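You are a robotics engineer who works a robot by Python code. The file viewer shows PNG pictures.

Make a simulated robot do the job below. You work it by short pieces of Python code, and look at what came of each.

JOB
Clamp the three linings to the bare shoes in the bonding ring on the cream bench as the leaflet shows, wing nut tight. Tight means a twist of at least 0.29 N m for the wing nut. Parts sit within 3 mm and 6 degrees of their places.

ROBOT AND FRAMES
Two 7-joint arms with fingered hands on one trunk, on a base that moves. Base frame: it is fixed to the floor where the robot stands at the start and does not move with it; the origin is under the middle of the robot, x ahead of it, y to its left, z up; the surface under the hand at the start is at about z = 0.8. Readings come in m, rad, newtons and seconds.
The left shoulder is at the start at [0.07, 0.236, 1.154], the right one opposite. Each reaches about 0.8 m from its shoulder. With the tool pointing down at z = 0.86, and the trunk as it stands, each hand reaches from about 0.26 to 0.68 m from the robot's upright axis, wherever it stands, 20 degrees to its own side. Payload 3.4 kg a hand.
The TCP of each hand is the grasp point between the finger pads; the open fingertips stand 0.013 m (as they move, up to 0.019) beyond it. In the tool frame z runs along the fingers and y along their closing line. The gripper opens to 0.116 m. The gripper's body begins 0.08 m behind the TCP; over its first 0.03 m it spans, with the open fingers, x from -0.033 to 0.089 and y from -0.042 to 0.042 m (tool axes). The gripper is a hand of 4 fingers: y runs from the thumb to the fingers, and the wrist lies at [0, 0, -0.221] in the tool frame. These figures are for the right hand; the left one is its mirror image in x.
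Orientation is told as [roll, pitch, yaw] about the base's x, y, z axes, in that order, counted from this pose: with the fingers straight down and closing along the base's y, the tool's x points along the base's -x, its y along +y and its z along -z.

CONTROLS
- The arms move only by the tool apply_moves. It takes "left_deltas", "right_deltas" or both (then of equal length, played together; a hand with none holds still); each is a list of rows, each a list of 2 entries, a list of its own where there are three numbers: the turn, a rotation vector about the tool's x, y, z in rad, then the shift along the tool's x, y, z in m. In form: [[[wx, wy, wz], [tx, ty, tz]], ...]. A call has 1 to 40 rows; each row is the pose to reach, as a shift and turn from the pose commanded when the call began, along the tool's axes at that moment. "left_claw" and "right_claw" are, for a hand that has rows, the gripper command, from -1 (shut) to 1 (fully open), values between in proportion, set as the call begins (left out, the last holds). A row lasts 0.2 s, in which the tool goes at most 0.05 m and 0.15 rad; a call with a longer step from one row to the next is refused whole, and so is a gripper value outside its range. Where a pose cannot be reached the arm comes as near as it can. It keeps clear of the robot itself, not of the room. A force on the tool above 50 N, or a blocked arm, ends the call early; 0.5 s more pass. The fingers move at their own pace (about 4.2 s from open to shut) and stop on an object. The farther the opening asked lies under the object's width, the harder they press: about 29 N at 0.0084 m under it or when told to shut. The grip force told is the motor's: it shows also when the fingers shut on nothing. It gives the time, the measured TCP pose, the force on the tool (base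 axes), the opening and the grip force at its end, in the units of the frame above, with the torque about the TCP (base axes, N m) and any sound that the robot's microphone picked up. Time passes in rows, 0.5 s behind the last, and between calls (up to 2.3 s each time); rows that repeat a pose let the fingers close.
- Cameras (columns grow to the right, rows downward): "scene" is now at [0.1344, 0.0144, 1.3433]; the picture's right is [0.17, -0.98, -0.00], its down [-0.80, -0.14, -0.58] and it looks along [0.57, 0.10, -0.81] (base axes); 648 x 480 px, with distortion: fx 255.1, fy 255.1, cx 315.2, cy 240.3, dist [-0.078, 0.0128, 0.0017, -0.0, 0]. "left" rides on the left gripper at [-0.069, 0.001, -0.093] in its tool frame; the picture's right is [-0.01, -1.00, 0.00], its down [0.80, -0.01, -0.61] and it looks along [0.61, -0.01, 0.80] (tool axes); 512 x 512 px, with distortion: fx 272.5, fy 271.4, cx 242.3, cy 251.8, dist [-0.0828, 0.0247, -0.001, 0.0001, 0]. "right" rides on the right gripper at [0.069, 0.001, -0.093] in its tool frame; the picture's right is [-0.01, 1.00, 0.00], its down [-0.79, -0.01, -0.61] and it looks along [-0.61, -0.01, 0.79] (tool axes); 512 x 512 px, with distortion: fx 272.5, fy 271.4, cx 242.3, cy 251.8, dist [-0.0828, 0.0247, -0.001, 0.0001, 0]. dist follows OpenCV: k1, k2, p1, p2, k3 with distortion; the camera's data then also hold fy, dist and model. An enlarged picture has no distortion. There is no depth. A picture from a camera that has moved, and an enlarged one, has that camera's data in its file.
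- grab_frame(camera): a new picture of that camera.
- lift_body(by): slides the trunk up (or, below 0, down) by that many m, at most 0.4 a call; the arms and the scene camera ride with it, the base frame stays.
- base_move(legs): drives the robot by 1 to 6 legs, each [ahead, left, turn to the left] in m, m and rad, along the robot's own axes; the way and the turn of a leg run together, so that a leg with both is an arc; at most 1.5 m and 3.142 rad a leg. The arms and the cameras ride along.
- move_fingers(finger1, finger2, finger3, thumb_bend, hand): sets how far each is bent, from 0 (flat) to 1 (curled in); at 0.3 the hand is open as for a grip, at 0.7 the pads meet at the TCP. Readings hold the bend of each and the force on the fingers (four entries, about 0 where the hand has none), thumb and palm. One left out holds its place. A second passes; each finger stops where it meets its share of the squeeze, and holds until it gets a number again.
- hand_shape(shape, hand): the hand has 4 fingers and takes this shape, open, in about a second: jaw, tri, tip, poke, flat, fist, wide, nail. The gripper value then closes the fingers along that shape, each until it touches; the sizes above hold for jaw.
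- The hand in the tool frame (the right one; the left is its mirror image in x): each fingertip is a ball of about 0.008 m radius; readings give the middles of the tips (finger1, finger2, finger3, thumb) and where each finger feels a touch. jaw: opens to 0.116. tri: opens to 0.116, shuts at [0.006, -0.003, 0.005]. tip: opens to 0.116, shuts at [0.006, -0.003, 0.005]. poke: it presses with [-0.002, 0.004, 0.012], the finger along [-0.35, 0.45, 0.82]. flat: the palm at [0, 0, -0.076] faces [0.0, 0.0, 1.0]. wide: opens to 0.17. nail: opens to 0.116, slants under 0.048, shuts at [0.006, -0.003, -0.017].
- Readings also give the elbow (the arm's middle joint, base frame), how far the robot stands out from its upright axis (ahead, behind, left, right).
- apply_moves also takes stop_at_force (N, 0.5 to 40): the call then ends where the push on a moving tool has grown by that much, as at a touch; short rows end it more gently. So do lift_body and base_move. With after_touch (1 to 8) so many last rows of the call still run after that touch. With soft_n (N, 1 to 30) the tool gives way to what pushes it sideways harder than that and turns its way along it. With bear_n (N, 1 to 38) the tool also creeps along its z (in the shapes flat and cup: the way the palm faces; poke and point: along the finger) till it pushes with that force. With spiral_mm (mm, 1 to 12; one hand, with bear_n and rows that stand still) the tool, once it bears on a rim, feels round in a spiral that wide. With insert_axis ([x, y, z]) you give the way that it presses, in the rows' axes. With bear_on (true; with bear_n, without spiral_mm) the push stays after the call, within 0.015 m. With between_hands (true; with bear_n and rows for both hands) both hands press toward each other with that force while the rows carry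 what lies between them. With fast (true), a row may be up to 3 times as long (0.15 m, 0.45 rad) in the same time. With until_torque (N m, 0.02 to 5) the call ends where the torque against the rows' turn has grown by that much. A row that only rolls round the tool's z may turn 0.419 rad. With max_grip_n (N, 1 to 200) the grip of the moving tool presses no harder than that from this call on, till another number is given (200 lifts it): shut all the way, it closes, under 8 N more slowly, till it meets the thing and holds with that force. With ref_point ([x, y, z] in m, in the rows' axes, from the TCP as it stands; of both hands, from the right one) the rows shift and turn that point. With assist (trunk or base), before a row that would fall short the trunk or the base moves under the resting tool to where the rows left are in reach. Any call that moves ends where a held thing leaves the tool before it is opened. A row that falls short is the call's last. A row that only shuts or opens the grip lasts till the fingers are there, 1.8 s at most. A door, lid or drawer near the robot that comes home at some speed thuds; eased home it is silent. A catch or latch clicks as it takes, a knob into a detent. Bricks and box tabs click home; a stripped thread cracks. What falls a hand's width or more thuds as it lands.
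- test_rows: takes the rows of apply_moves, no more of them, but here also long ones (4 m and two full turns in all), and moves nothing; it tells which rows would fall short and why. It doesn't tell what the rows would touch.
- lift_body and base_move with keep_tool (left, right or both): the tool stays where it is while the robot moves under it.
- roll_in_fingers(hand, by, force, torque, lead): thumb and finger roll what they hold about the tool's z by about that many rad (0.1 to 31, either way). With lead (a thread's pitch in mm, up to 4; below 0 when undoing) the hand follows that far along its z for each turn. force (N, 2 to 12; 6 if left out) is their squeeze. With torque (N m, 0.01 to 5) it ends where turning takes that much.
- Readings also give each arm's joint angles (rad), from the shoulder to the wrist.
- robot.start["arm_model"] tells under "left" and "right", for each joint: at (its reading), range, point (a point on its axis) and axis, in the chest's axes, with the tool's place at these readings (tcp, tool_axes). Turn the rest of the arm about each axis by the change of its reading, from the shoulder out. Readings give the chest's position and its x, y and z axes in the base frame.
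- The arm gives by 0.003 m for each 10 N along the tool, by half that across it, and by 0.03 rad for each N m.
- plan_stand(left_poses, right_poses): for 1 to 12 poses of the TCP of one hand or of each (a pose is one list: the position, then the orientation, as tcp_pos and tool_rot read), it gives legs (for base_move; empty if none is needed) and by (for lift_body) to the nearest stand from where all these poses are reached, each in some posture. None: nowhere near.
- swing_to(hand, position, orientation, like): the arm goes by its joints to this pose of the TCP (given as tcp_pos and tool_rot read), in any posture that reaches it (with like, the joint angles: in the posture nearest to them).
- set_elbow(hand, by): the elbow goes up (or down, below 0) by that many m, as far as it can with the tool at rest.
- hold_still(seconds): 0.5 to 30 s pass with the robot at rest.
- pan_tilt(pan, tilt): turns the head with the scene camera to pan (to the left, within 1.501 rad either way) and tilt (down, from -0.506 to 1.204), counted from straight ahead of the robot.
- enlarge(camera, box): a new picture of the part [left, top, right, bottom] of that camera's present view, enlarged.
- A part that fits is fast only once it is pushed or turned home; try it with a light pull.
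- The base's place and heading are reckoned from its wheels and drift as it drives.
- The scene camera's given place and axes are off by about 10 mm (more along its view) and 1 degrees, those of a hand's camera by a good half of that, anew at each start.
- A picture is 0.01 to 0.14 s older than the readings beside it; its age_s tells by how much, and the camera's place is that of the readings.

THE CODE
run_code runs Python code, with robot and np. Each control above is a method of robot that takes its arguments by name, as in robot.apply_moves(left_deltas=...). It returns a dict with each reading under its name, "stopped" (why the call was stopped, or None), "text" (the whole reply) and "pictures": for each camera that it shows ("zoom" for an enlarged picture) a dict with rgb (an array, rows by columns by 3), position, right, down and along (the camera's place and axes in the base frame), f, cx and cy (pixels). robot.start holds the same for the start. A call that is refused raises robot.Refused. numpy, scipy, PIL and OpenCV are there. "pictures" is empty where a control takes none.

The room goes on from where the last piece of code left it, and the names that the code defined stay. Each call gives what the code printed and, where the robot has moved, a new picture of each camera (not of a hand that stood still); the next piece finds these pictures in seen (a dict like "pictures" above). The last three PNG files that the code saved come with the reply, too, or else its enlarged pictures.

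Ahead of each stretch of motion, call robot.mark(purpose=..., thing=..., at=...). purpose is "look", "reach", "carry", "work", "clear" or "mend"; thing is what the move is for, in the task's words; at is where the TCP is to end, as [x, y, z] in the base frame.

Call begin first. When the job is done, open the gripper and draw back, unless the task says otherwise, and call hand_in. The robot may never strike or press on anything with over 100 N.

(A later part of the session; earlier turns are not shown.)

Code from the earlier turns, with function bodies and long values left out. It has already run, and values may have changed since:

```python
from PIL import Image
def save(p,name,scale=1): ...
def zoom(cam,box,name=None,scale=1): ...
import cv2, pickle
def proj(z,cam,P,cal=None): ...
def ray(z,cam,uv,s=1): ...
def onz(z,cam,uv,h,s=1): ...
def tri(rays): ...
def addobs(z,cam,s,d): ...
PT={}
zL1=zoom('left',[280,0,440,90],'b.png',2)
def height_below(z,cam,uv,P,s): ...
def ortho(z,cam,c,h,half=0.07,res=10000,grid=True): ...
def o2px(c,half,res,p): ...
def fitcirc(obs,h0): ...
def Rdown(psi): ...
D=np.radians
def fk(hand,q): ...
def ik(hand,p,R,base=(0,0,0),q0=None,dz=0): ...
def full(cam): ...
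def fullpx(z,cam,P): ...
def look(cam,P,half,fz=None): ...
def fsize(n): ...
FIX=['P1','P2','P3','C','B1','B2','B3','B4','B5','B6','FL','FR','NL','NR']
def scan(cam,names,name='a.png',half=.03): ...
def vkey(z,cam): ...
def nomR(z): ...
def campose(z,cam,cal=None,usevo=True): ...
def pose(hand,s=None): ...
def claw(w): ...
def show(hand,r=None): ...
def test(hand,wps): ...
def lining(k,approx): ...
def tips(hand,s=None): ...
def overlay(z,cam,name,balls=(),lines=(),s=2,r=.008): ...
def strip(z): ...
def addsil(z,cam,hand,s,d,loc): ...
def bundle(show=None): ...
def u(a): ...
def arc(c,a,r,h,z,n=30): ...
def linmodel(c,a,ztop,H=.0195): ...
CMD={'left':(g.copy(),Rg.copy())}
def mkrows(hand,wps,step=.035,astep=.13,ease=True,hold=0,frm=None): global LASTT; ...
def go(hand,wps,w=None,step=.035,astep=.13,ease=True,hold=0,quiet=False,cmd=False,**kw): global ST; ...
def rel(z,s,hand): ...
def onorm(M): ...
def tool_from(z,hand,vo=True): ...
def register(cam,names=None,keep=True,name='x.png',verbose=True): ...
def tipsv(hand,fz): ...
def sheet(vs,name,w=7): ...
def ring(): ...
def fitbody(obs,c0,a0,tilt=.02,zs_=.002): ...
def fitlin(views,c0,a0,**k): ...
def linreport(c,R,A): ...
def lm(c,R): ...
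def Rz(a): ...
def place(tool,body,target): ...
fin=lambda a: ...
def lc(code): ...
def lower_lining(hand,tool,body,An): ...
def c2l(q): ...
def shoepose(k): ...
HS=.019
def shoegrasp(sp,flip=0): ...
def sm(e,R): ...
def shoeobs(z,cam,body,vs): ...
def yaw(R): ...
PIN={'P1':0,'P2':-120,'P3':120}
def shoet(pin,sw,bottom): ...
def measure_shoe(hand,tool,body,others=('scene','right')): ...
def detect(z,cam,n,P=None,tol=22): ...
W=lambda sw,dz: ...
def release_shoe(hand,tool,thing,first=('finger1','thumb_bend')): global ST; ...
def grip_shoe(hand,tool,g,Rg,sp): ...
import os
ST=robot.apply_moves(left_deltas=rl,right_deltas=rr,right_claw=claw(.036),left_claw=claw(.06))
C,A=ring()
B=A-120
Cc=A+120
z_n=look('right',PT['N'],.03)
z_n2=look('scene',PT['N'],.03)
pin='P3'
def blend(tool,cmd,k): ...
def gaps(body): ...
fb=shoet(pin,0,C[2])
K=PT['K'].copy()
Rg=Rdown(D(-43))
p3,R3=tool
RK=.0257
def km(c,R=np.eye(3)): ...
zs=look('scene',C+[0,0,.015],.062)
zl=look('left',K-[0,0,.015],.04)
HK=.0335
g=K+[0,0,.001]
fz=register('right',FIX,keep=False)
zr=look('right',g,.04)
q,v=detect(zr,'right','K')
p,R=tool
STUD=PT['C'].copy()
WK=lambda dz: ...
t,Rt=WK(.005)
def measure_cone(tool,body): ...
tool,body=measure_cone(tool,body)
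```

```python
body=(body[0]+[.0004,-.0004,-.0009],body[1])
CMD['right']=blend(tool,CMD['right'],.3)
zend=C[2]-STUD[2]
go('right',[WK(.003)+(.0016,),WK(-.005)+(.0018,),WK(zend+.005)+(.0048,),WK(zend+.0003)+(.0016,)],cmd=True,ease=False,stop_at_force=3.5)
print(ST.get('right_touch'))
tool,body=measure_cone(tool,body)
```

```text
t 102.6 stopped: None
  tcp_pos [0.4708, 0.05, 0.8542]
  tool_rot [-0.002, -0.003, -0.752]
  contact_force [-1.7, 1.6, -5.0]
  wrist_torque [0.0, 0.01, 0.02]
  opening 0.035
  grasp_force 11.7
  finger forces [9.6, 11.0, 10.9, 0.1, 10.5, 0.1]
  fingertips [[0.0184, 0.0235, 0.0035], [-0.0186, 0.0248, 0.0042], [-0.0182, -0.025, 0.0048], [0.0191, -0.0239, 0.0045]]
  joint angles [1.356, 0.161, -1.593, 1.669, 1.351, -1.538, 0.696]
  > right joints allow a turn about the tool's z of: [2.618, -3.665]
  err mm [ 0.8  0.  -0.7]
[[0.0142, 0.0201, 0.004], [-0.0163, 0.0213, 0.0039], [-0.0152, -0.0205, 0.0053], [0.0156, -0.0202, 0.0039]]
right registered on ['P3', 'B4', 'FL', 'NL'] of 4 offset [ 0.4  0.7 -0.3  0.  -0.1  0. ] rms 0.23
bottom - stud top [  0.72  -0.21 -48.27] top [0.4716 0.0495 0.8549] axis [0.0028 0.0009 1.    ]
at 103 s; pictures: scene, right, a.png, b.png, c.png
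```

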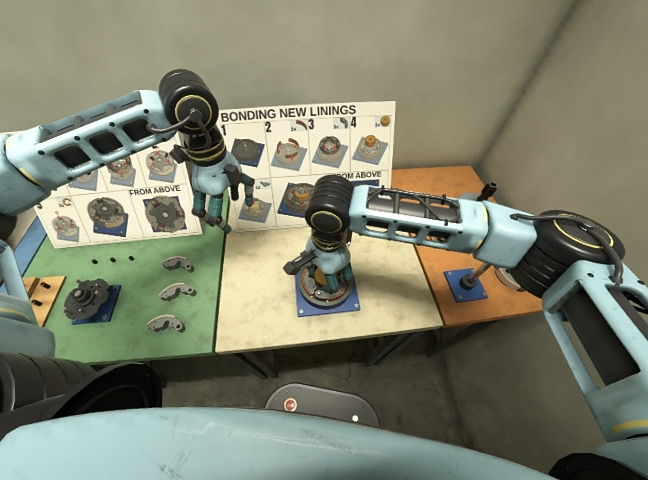

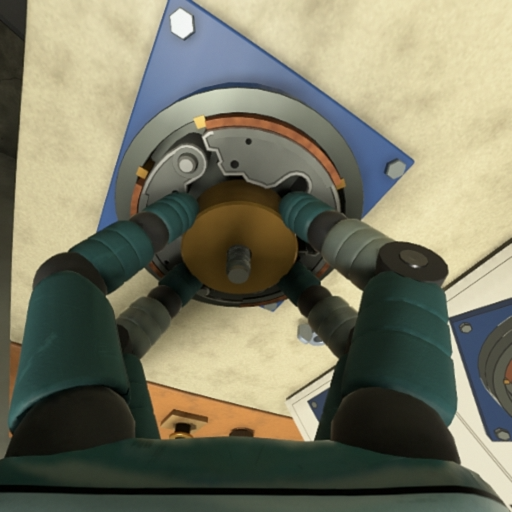

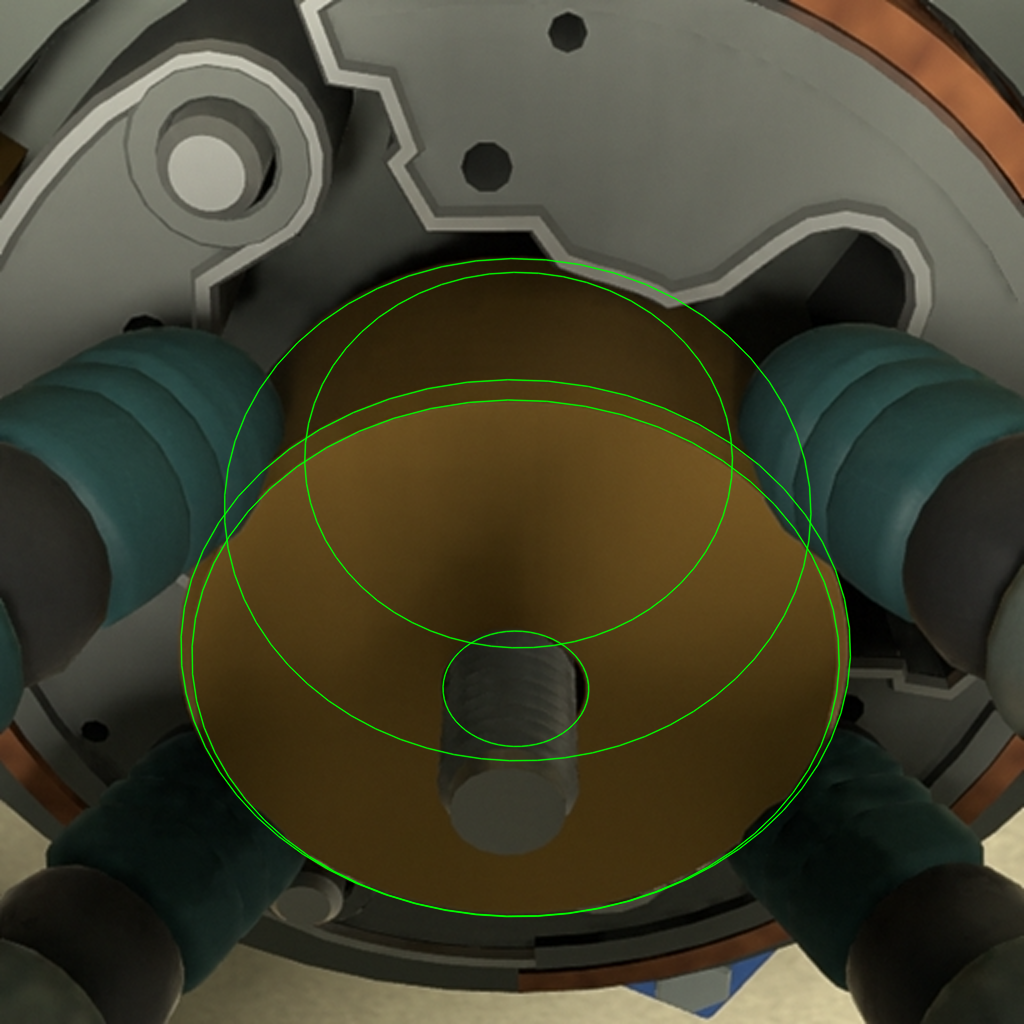

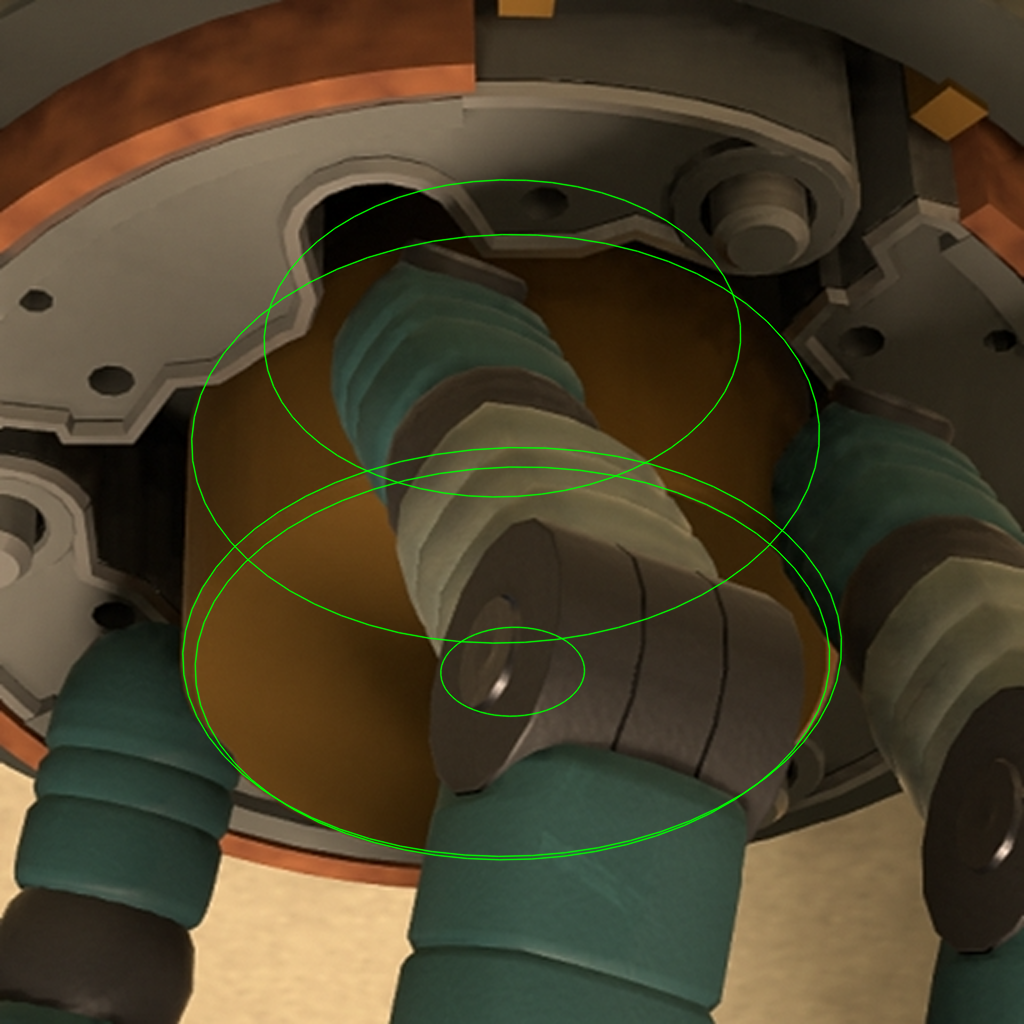

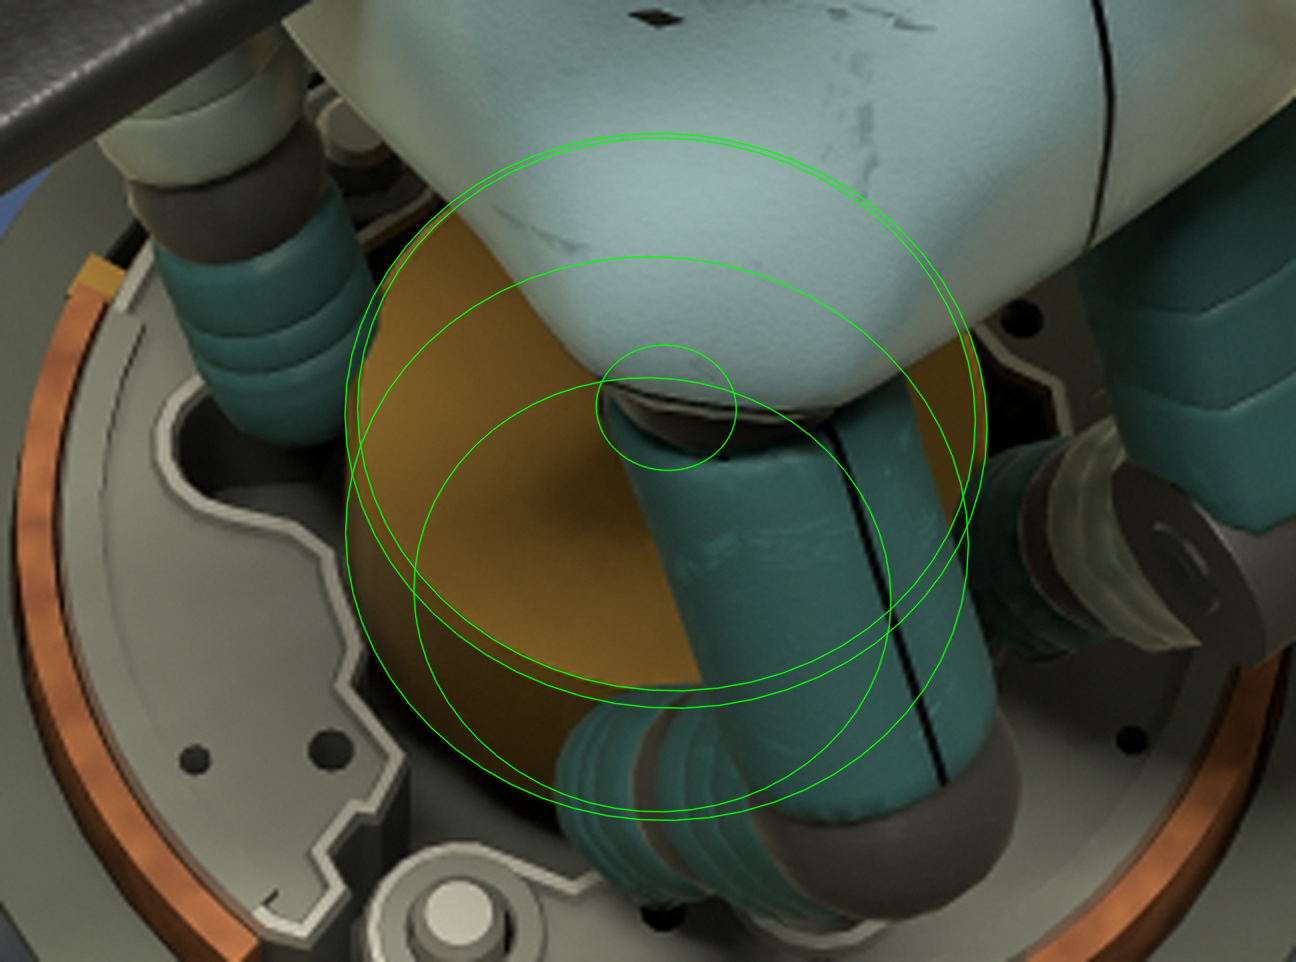

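```python
robot.mark(purpose='clear',thing='cone',at=(tool[0]+[0,0,.04]).tolist())
go('right',[CMD['right']],w=.049,cmd=True)
fs=register('scene',keep=False); N=PT['N'].copy(); zs=look('scene',N,.032)
a_=ortho(zs,'scene',N,.8195,.035); b_=ortho(zL1,'left',N,.8195,.035); c_=ortho(z_n,'right',N,.8195,.035)
Image.fromarray(np.hstack([a_,b_,c_])).save('a.png')
def side(z,cam,c,ang,off,half=.03,res=15000):
    n=int(2*half*res); j,i=np.meshgrid(np.arange(n),np.arange(n//2)); P=c+off*u(ang+90)+np.outer((j/res-half).ravel(),u(ang))+np.outer((half/2-i/res).ravel(),[0,0,1])
    uv=proj(z,cam,P).astype(np.float32).reshape(n//2,n,2); return cv2.remap(z['rgb'],uv[...,0],uv[...,1],cv2.INTER_CUBIC)
Image.fromarray(np.vstack([side(z_n,'right',N,7,-.0018),side(zL1,'left',N,7,.0018)])).save('b.png')
```

```text
t 103.6 stopped: None
  tcp_pos [0.4712, 0.0497, 0.8537]
  tool_rot [-0.002, -0.003, -0.754]
  contact_force [-0.4, -0.8, 1.0]
  wrist_torque [0.02, -0.01, -0.04]
  opening 0.049
  grasp_force 0.2
  finger forces [0.0, 0.0, 0.1, 0.0, 0.0, 0.0]
  fingertips [[0.0186, 0.0329, 0.0035], [-0.0182, 0.0325, 0.0041], [-0.0198, -0.0329, 0.0052], [0.0185, -0.0318, 0.0051]]
  joint angles [1.356, 0.161, -1.593, 1.669, 1.349, -1.536, 0.695]
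  > right joints allow a turn about the tool's z of: [2.618, -3.665]
  err mm [ 1.2 -0.3 -1.2]
scene registered on ['P3', 'B4', 'B5', 'NL', 'NR'] of 5 offset [ 0.1 -0.1 -0.1  0.   0.  -0. ] rms 0.11
at 104 s; pictures: scene, right, b.png
```

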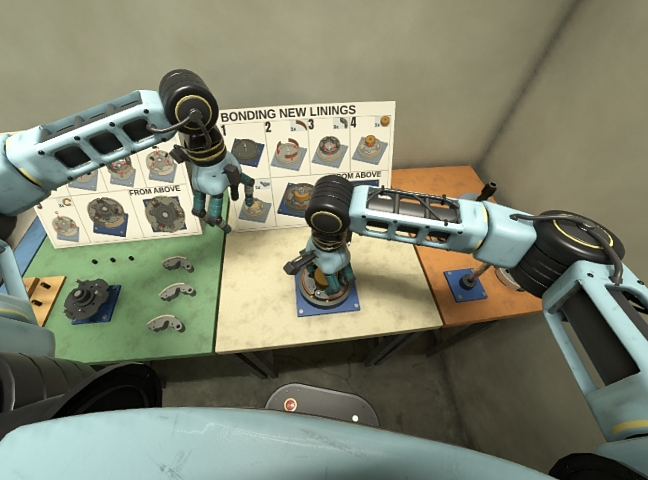

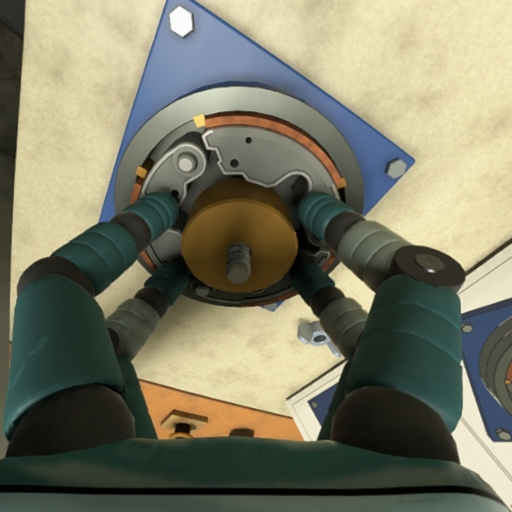

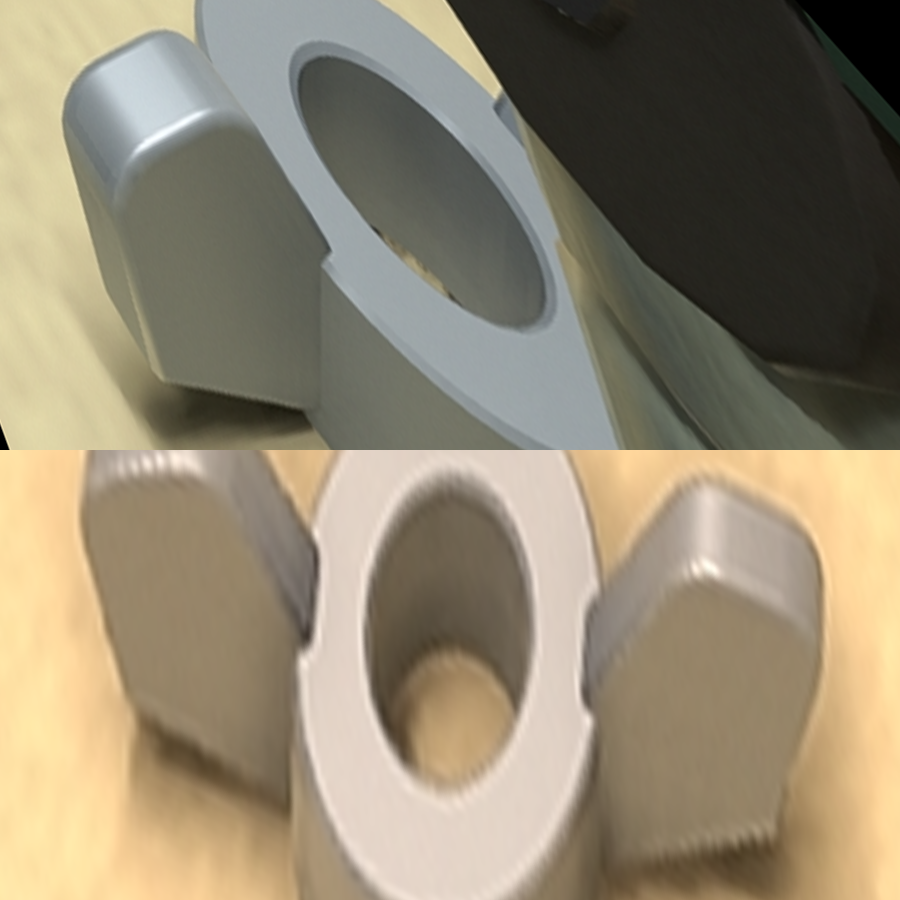

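```python
f_=onz(z_n2,'scene',((1152-768)/1.5+68,(970-768)/1.5),N[2]+.01); n_=onz(z_n2,'scene',((1188-768)/1.5+68,(1191-768)/1.5),N[2]+.01); AN=np.degrees(np.arctan2(*(f_-n_)[1::-1])); print(AN)
fz=register('right',FIX,keep=False); tool=tool_from(fz,'right'); p3,R3=tool; CMD['right']=tool
g=N+[0,0,.0075]; Rg=Rdown(D(AN))
robot.mark(purpose='reach',thing='wing nut',at=g.tolist())
go('right',[(p3+[0,0,.022],None,.015)],cmd=True,ease=False,quiet=True)
go('right',[(p3+[0.004,0,.042],None,.02),(g+[-.02,.005,.056],Rg),(g+[0,0,.026],Rg,.02)],cmd=True,w=.019)
fz=register('right',FIX,keep=False); p,R=tool_from(fz,'right'); print(p)
HN=.0115
def nm(c,R):
    L=[arc(np.zeros(3),0,r,180,z,50) for r,z in((.0052,0),(.0103,0),(.0105,-HN))]
    for sx in(1,-1):
        for sy in(1,-1): L.append(np.array([[sx*x,sy*.0018,z] for x,z in((.009,0),(.0155,.0095),(.019,.0102),(.0235,.008),(.0248,.004),(.0215,-.0075),(.0105,-.0105))]))
    return [l@R.T+c for l in L]
zr=look('right',N,.033); overlay(zr,'right','a.png',tipsv('right',fz),nm(N,Rz(AN)))
fs=register('scene',keep=False); zs=look('scene',C+[0,0,.015],.062); overlay(zs,'scene','b.png',lines=fin(A)[:1]+fin(B)[:1]+fin(Cc)[:1]+sum([sm(*shoet(k,0,C[2]))[1:] for k in PIN],[])+km(C+[0,0,HK])[:2])
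fl=register('left',keep=False); zl=look('left',C+[0,0,.03],.04); overlay(zl,'left','c.png',lines=km(C+[0,0,HK])[:2]);
```

```text
13.644370420809862
right registered on ['P3', 'B4', 'FL', 'FR', 'NL'] of 5 offset [-0.4  0.   0.2  0.8  0.2 -1. ] rms 0.4
t 107.7 stopped: None
  tcp_pos [0.6067, 0.0126, 0.8457]
  tool_rot [0.0, -0.003, 0.242]
  contact_force [0.0, 0.1, 0.7]
  wrist_torque [-0.02, 0.03, 0.01]
  opening 0.0186
  grasp_force 0.1
  finger forces [0.1, 0.1, 0.0, 0.0, 0.1, 0.0]
  fingertips [[0.0192, 0.0177, 0.0034], [-0.0194, 0.0179, 0.0044], [-0.0197, -0.0172, 0.0053], [0.0184, -0.0168, 0.0048]]
  joint angles [1.388, 0.089, -1.578, 1.115, 1.412, -1.466, -0.778]
  > right joints allow a turn about the tool's z of: [3.84, -2.094]
  err mm [-1.3  0.3  0.6]
right registered on ['FR'] of 1 offset [ 0.8  0.6  0.3 -0.2  0.2  0.2] rms 0.14
[0.6072 0.0133 0.8459]
scene registered on ['P1', 'P2', 'P3', 'C', 'B1', 'B4', 'B5', 'FL', 'FR', 'NL', 'NR'] of 11 offset [-0.1 -0.1  0.  -0.   0.3  0.1] rms 0.33
left registered on ['C', 'B1', 'B6', 'FL', 'FR', 'NL'] of 7 offset [ 0.9 -0.2  0.1 -0.5  0.9  0.4] rms 0.35
at 108 s; pictures: scene, right, a.png, b.png, c.png
```

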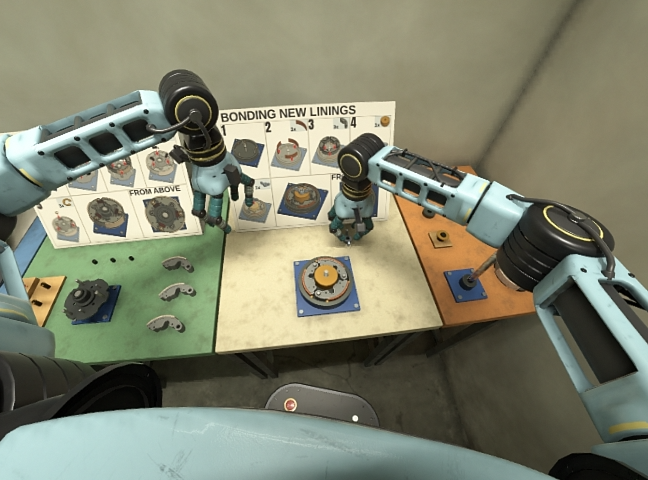

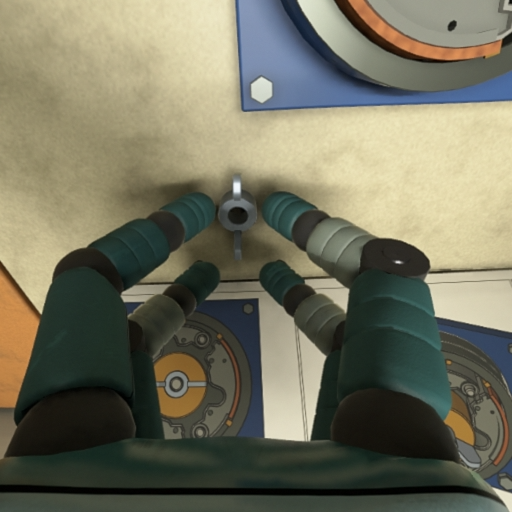

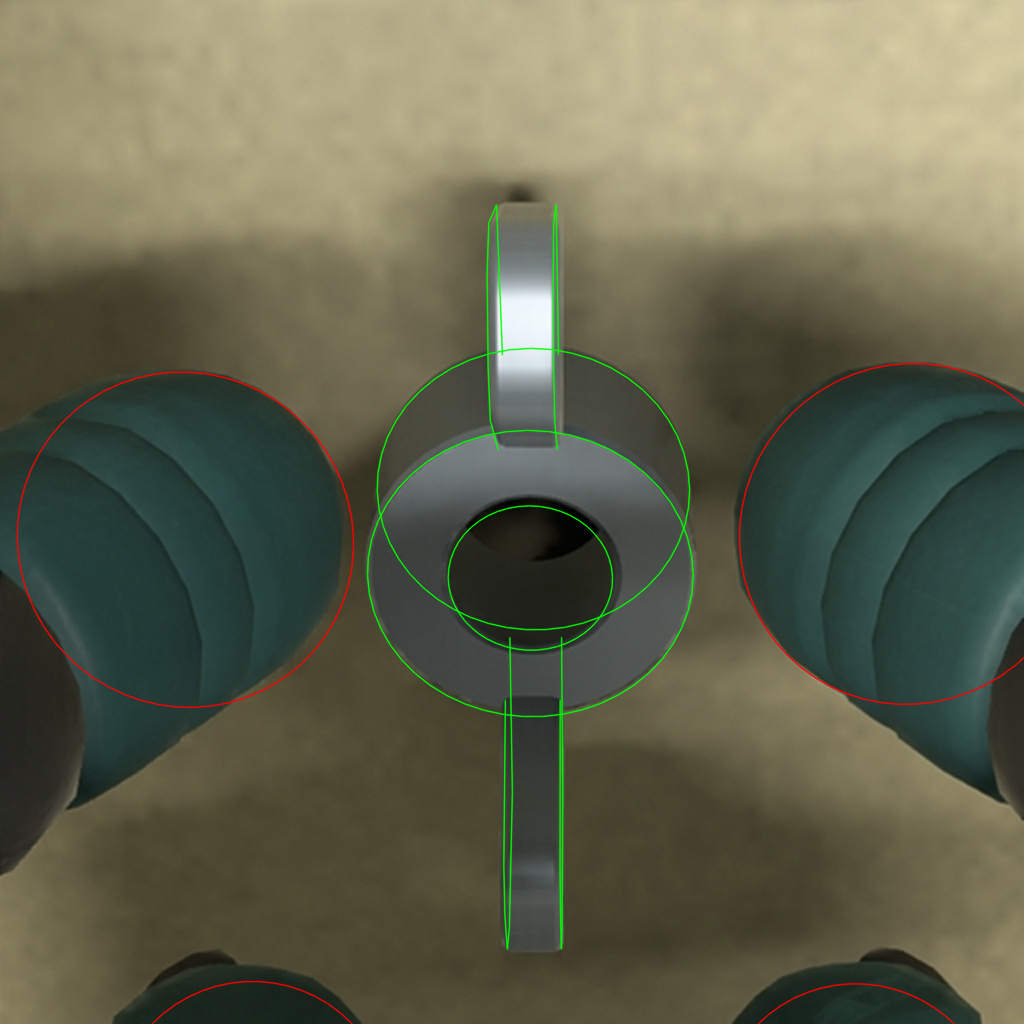

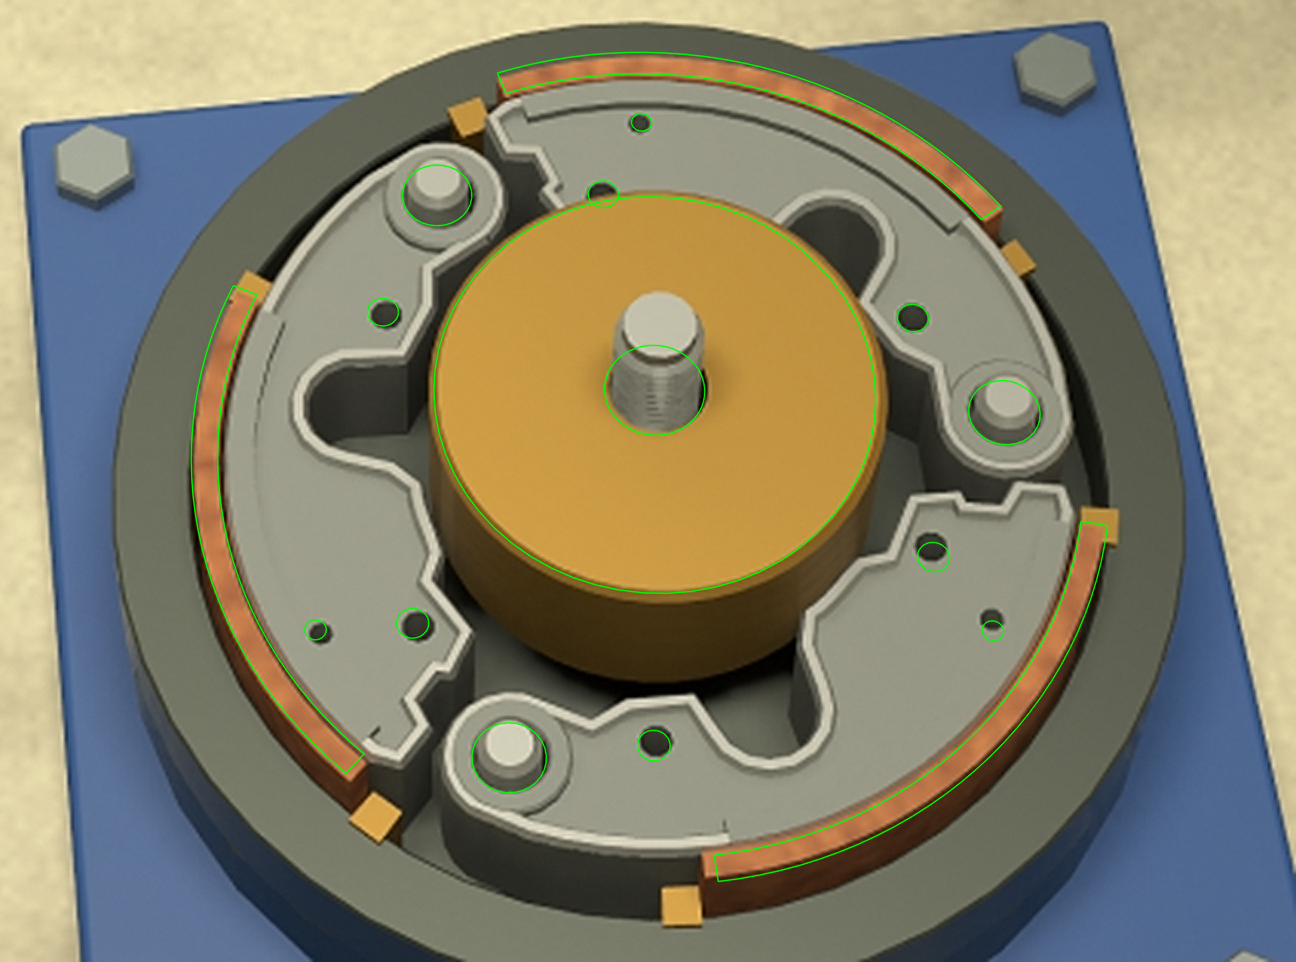

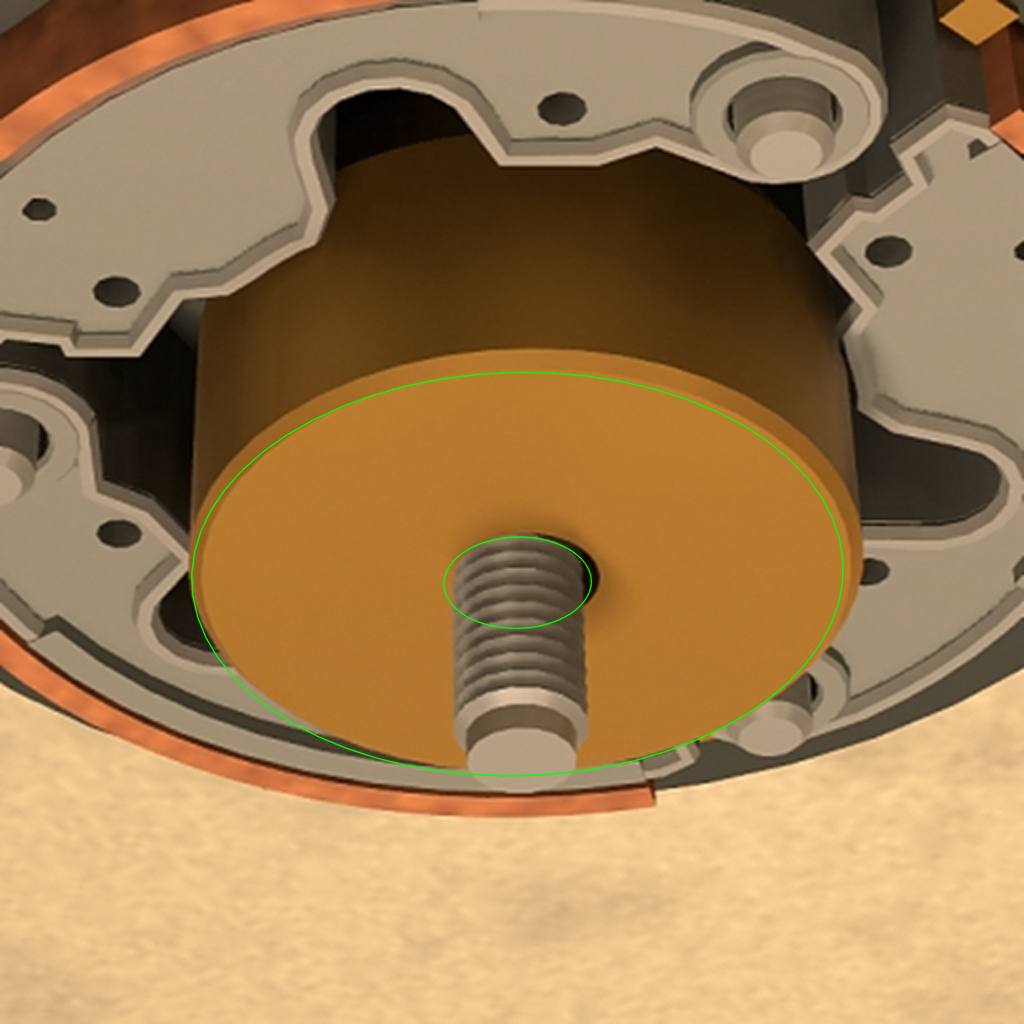

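```python
Nn=onz(zr,'right',(533,574),N[2],2); print(Nn-N); g=Nn+[0,0,.0078]
CMD['right']=blend((p,R),CMD['right'],.1)
go('right',[(g+[0,0,.018],Rg),(g,Rg)],step=.008,cmd=True,stop_at_force=4,ease=False,quiet=True)
print(ST['stopped'],ST['right_tcp_pos'],ST['right_finger forces']); assert not ST['stopped']
go('right',[CMD['right']],w=0,cmd=True,max_grip_n=12)
fz=register('right',FIX,keep=False); tool=tool_from(fz,'right'); print(tool[0],ST.get('right_touch'))
zr=look('right',N,.033); overlay(zr,'right','a.png',lines=nm(Nn,Rz(AN)))
fs=register('scene',keep=False); zs=look('scene',N,.033); overlay(zs,'scene','b.png',lines=nm(Nn,Rz(AN)));
```

```text
[-0.0004  0.0001  0.    ]
None [0.6071, 0.0124, 0.8198] [0.1, 0.0, 0.1, 0.0, 0.1, 0.1]
t 110.7 stopped: None
  tcp_pos [0.6073, 0.0122, 0.8195]
  tool_rot [-0.002, -0.003, 0.242]
  contact_force [0.2, 0.5, 0.1]
  wrist_torque [-0.01, 0.04, -0.01]
  opening 0.0003
  grasp_force 11.8
  finger forces [10.6, 11.1, 10.9, 0.0, 10.8, 0.0]
  fingertips [[0.0194, 0.0087, 0.0044], [-0.0193, 0.0071, 0.004], [-0.0199, -0.0067, 0.0052], [0.018, -0.0054, 0.0045]]
  joint angles [1.342, 0.077, -1.595, 1.079, 1.384, -1.424, -0.794]
  > right joints allow a turn about the tool's z of: [3.84, -2.094]
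  err mm [-0.3 -0.2  0.1]
right registered on ['FR'] of 1 offset [ 0.2  0.7  0.4 -0.3  0.   0.1] rms 0.12
[0.6076 0.012  0.8191] [[0.0188, 0.0033, 0.0041], [-0.0181, 0.0022, 0.0035], [-0.0187, -0.002, 0.0057], [0.0183, -0.0005, 0.0039]]
scene registered on ['P1', 'P2', 'P3', 'C', 'B1', 'B4', 'B5', 'FL', 'FR', 'NL', 'NR'] of 11 offset [-0.1 -0.   0.  -0.1  0.3  0.1] rms 0.33
at 111 s; pictures: scene, right, a.png, b.png
```

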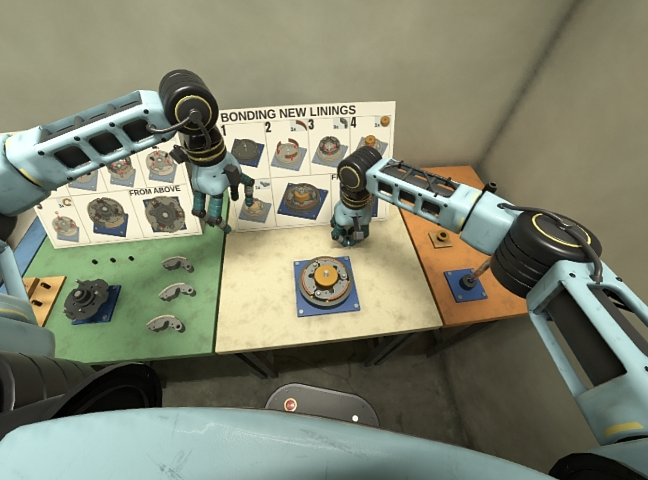

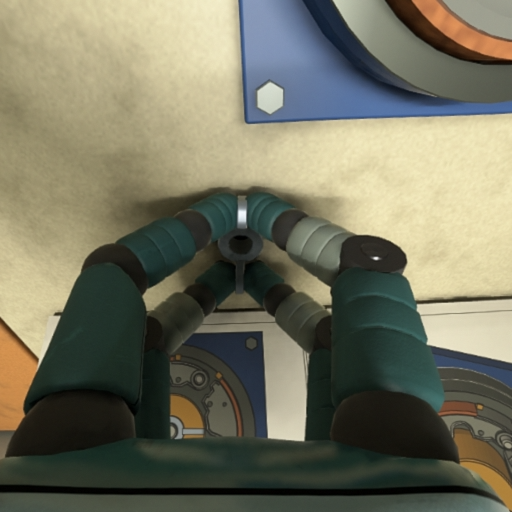

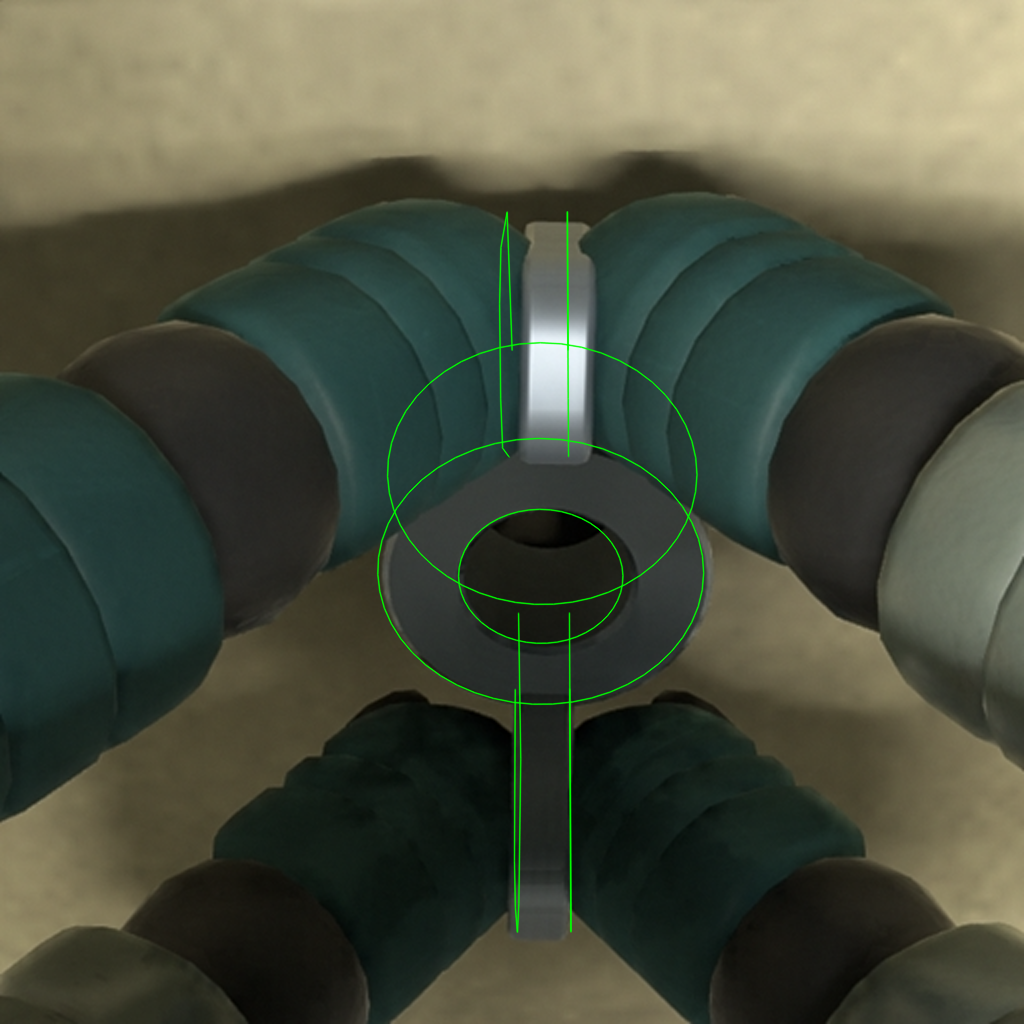

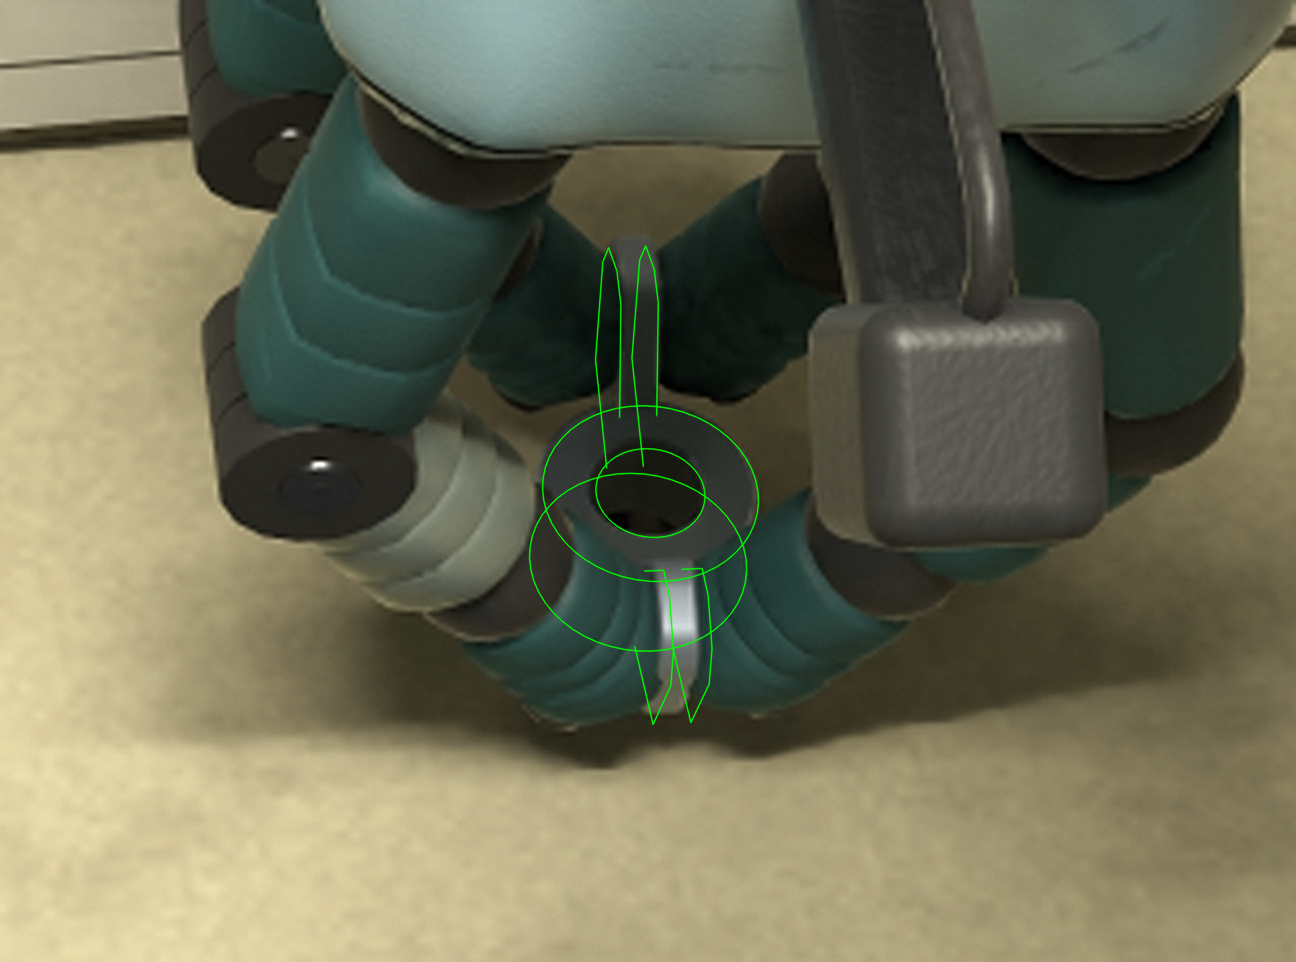

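```python
q,e=tri([ray(zr,'right',(549,579),2),ray(zs,'scene',(645,486),2)]); print(q,e,onz(zr,'right',(549,579),N[2]+.0003,2))
q=onz(zr,'right',(549,579),N[2]+.0003,2); body=(q,Rz(AN-2)); p,R=tool; print('nut in tool',R.T@(q-p))
WN=lambda psi,dz: place(tool,body,(STUD+[0,0,HN+dz],Rz(psi)))
t,Rt=WN(158,.005); CMD['right']=tool
wps=[(p+[-.001,0,.015],R,.015),(p+[-.05,.014,.07],Rdown(D(70))),(t+[0.004,-.001,.014],Rt),(t,Rt,.008)]
tx=robot.test_rows(right_deltas=mkrows('right',wps,astep=.145))['text']; print(tx); assert tx.startswith('every row')
robot.mark(purpose='carry',thing='wing nut',at=(t-[0,0,.008]).tolist())
go('right',wps,cmd=True,astep=.145)
def measure_nut(tool,body):
    global Z
    fz=register('right',FIX,keep=False); t2=tool_from(fz,'right'); b2=place(body,tool,t2); Z={}
    for c,n in zip(('right','left','scene'),'abc'):
        if c!='right': register(c,keep=False,verbose=False)
        Z[c]=look(c,b2[0]-[0,0,.005],.03); zz_=dict(Z[c]); zz_['rgb']=(255*(Z[c]['rgb']/255)**.7).astype(np.uint8); overlay(zz_,c,n+'.png',lines=nm(*b2)[:3])
    print('tool',t2[0],'bottom - stud top',np.round((b2[0]-HN*b2[1][:,2]-STUD)*1000,2),'axis',b2[1][:,2],'yaw',yaw(b2[1]))
    return t2,b2
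tool,body=measure_nut(tool,body)
```

```text
[0.6075 0.0129 0.8122] [np.float64(0.27), np.float64(0.27)] [0.6074 0.0129 0.8119]
nut in tool [0.0001 0.0009 0.0072]
every row is in reach
right fingertips at the last pose, as now bent (base frame): [[0.486, 0.036, 0.889], [0.451, 0.051, 0.889], [0.456, 0.064, 0.889], [0.49, 0.05, 0.889]]
t 115.7 stopped: None
  tcp_pos [0.4708, 0.0509, 0.8934]
  tool_rot [0.001, -0.008, 2.791]
  contact_force [-0.2, 0.0, -0.1]
  wrist_torque [-0.02, -0.02, 0.02]
  opening 0.0004
  grasp_force 12.2
  finger forces [11.0, 11.0, 10.9, 0.0, 11.1, 0.1]
  fingertips [[0.0196, 0.0089, 0.0036], [-0.0193, 0.0071, 0.004], [-0.0199, -0.0067, 0.0052], [0.018, -0.0054, 0.0045]]
  joint angles [1.491, 0.162, -1.607, 1.688, 1.489, -1.531, -2.836]
  > right joints allow a turn about the tool's z of: [5.934, 0.0]
  err mm [-0.2  0.3 -0. ]
right registered on ['P1', 'B3', 'FL', 'FR', 'NR'] of 5 offset [ 0.8  0.9  0.2 -0.4  0.3 -0. ] rms 0.16
tool [0.4706 0.0507 0.8943] bottom - stud top [-0.51  0.13  5.92] axis [0.0023 0.0022 1.    ] yaw 157.97537474312531
at 116 s; pictures: scene, right, a.png, b.png, c.png
```

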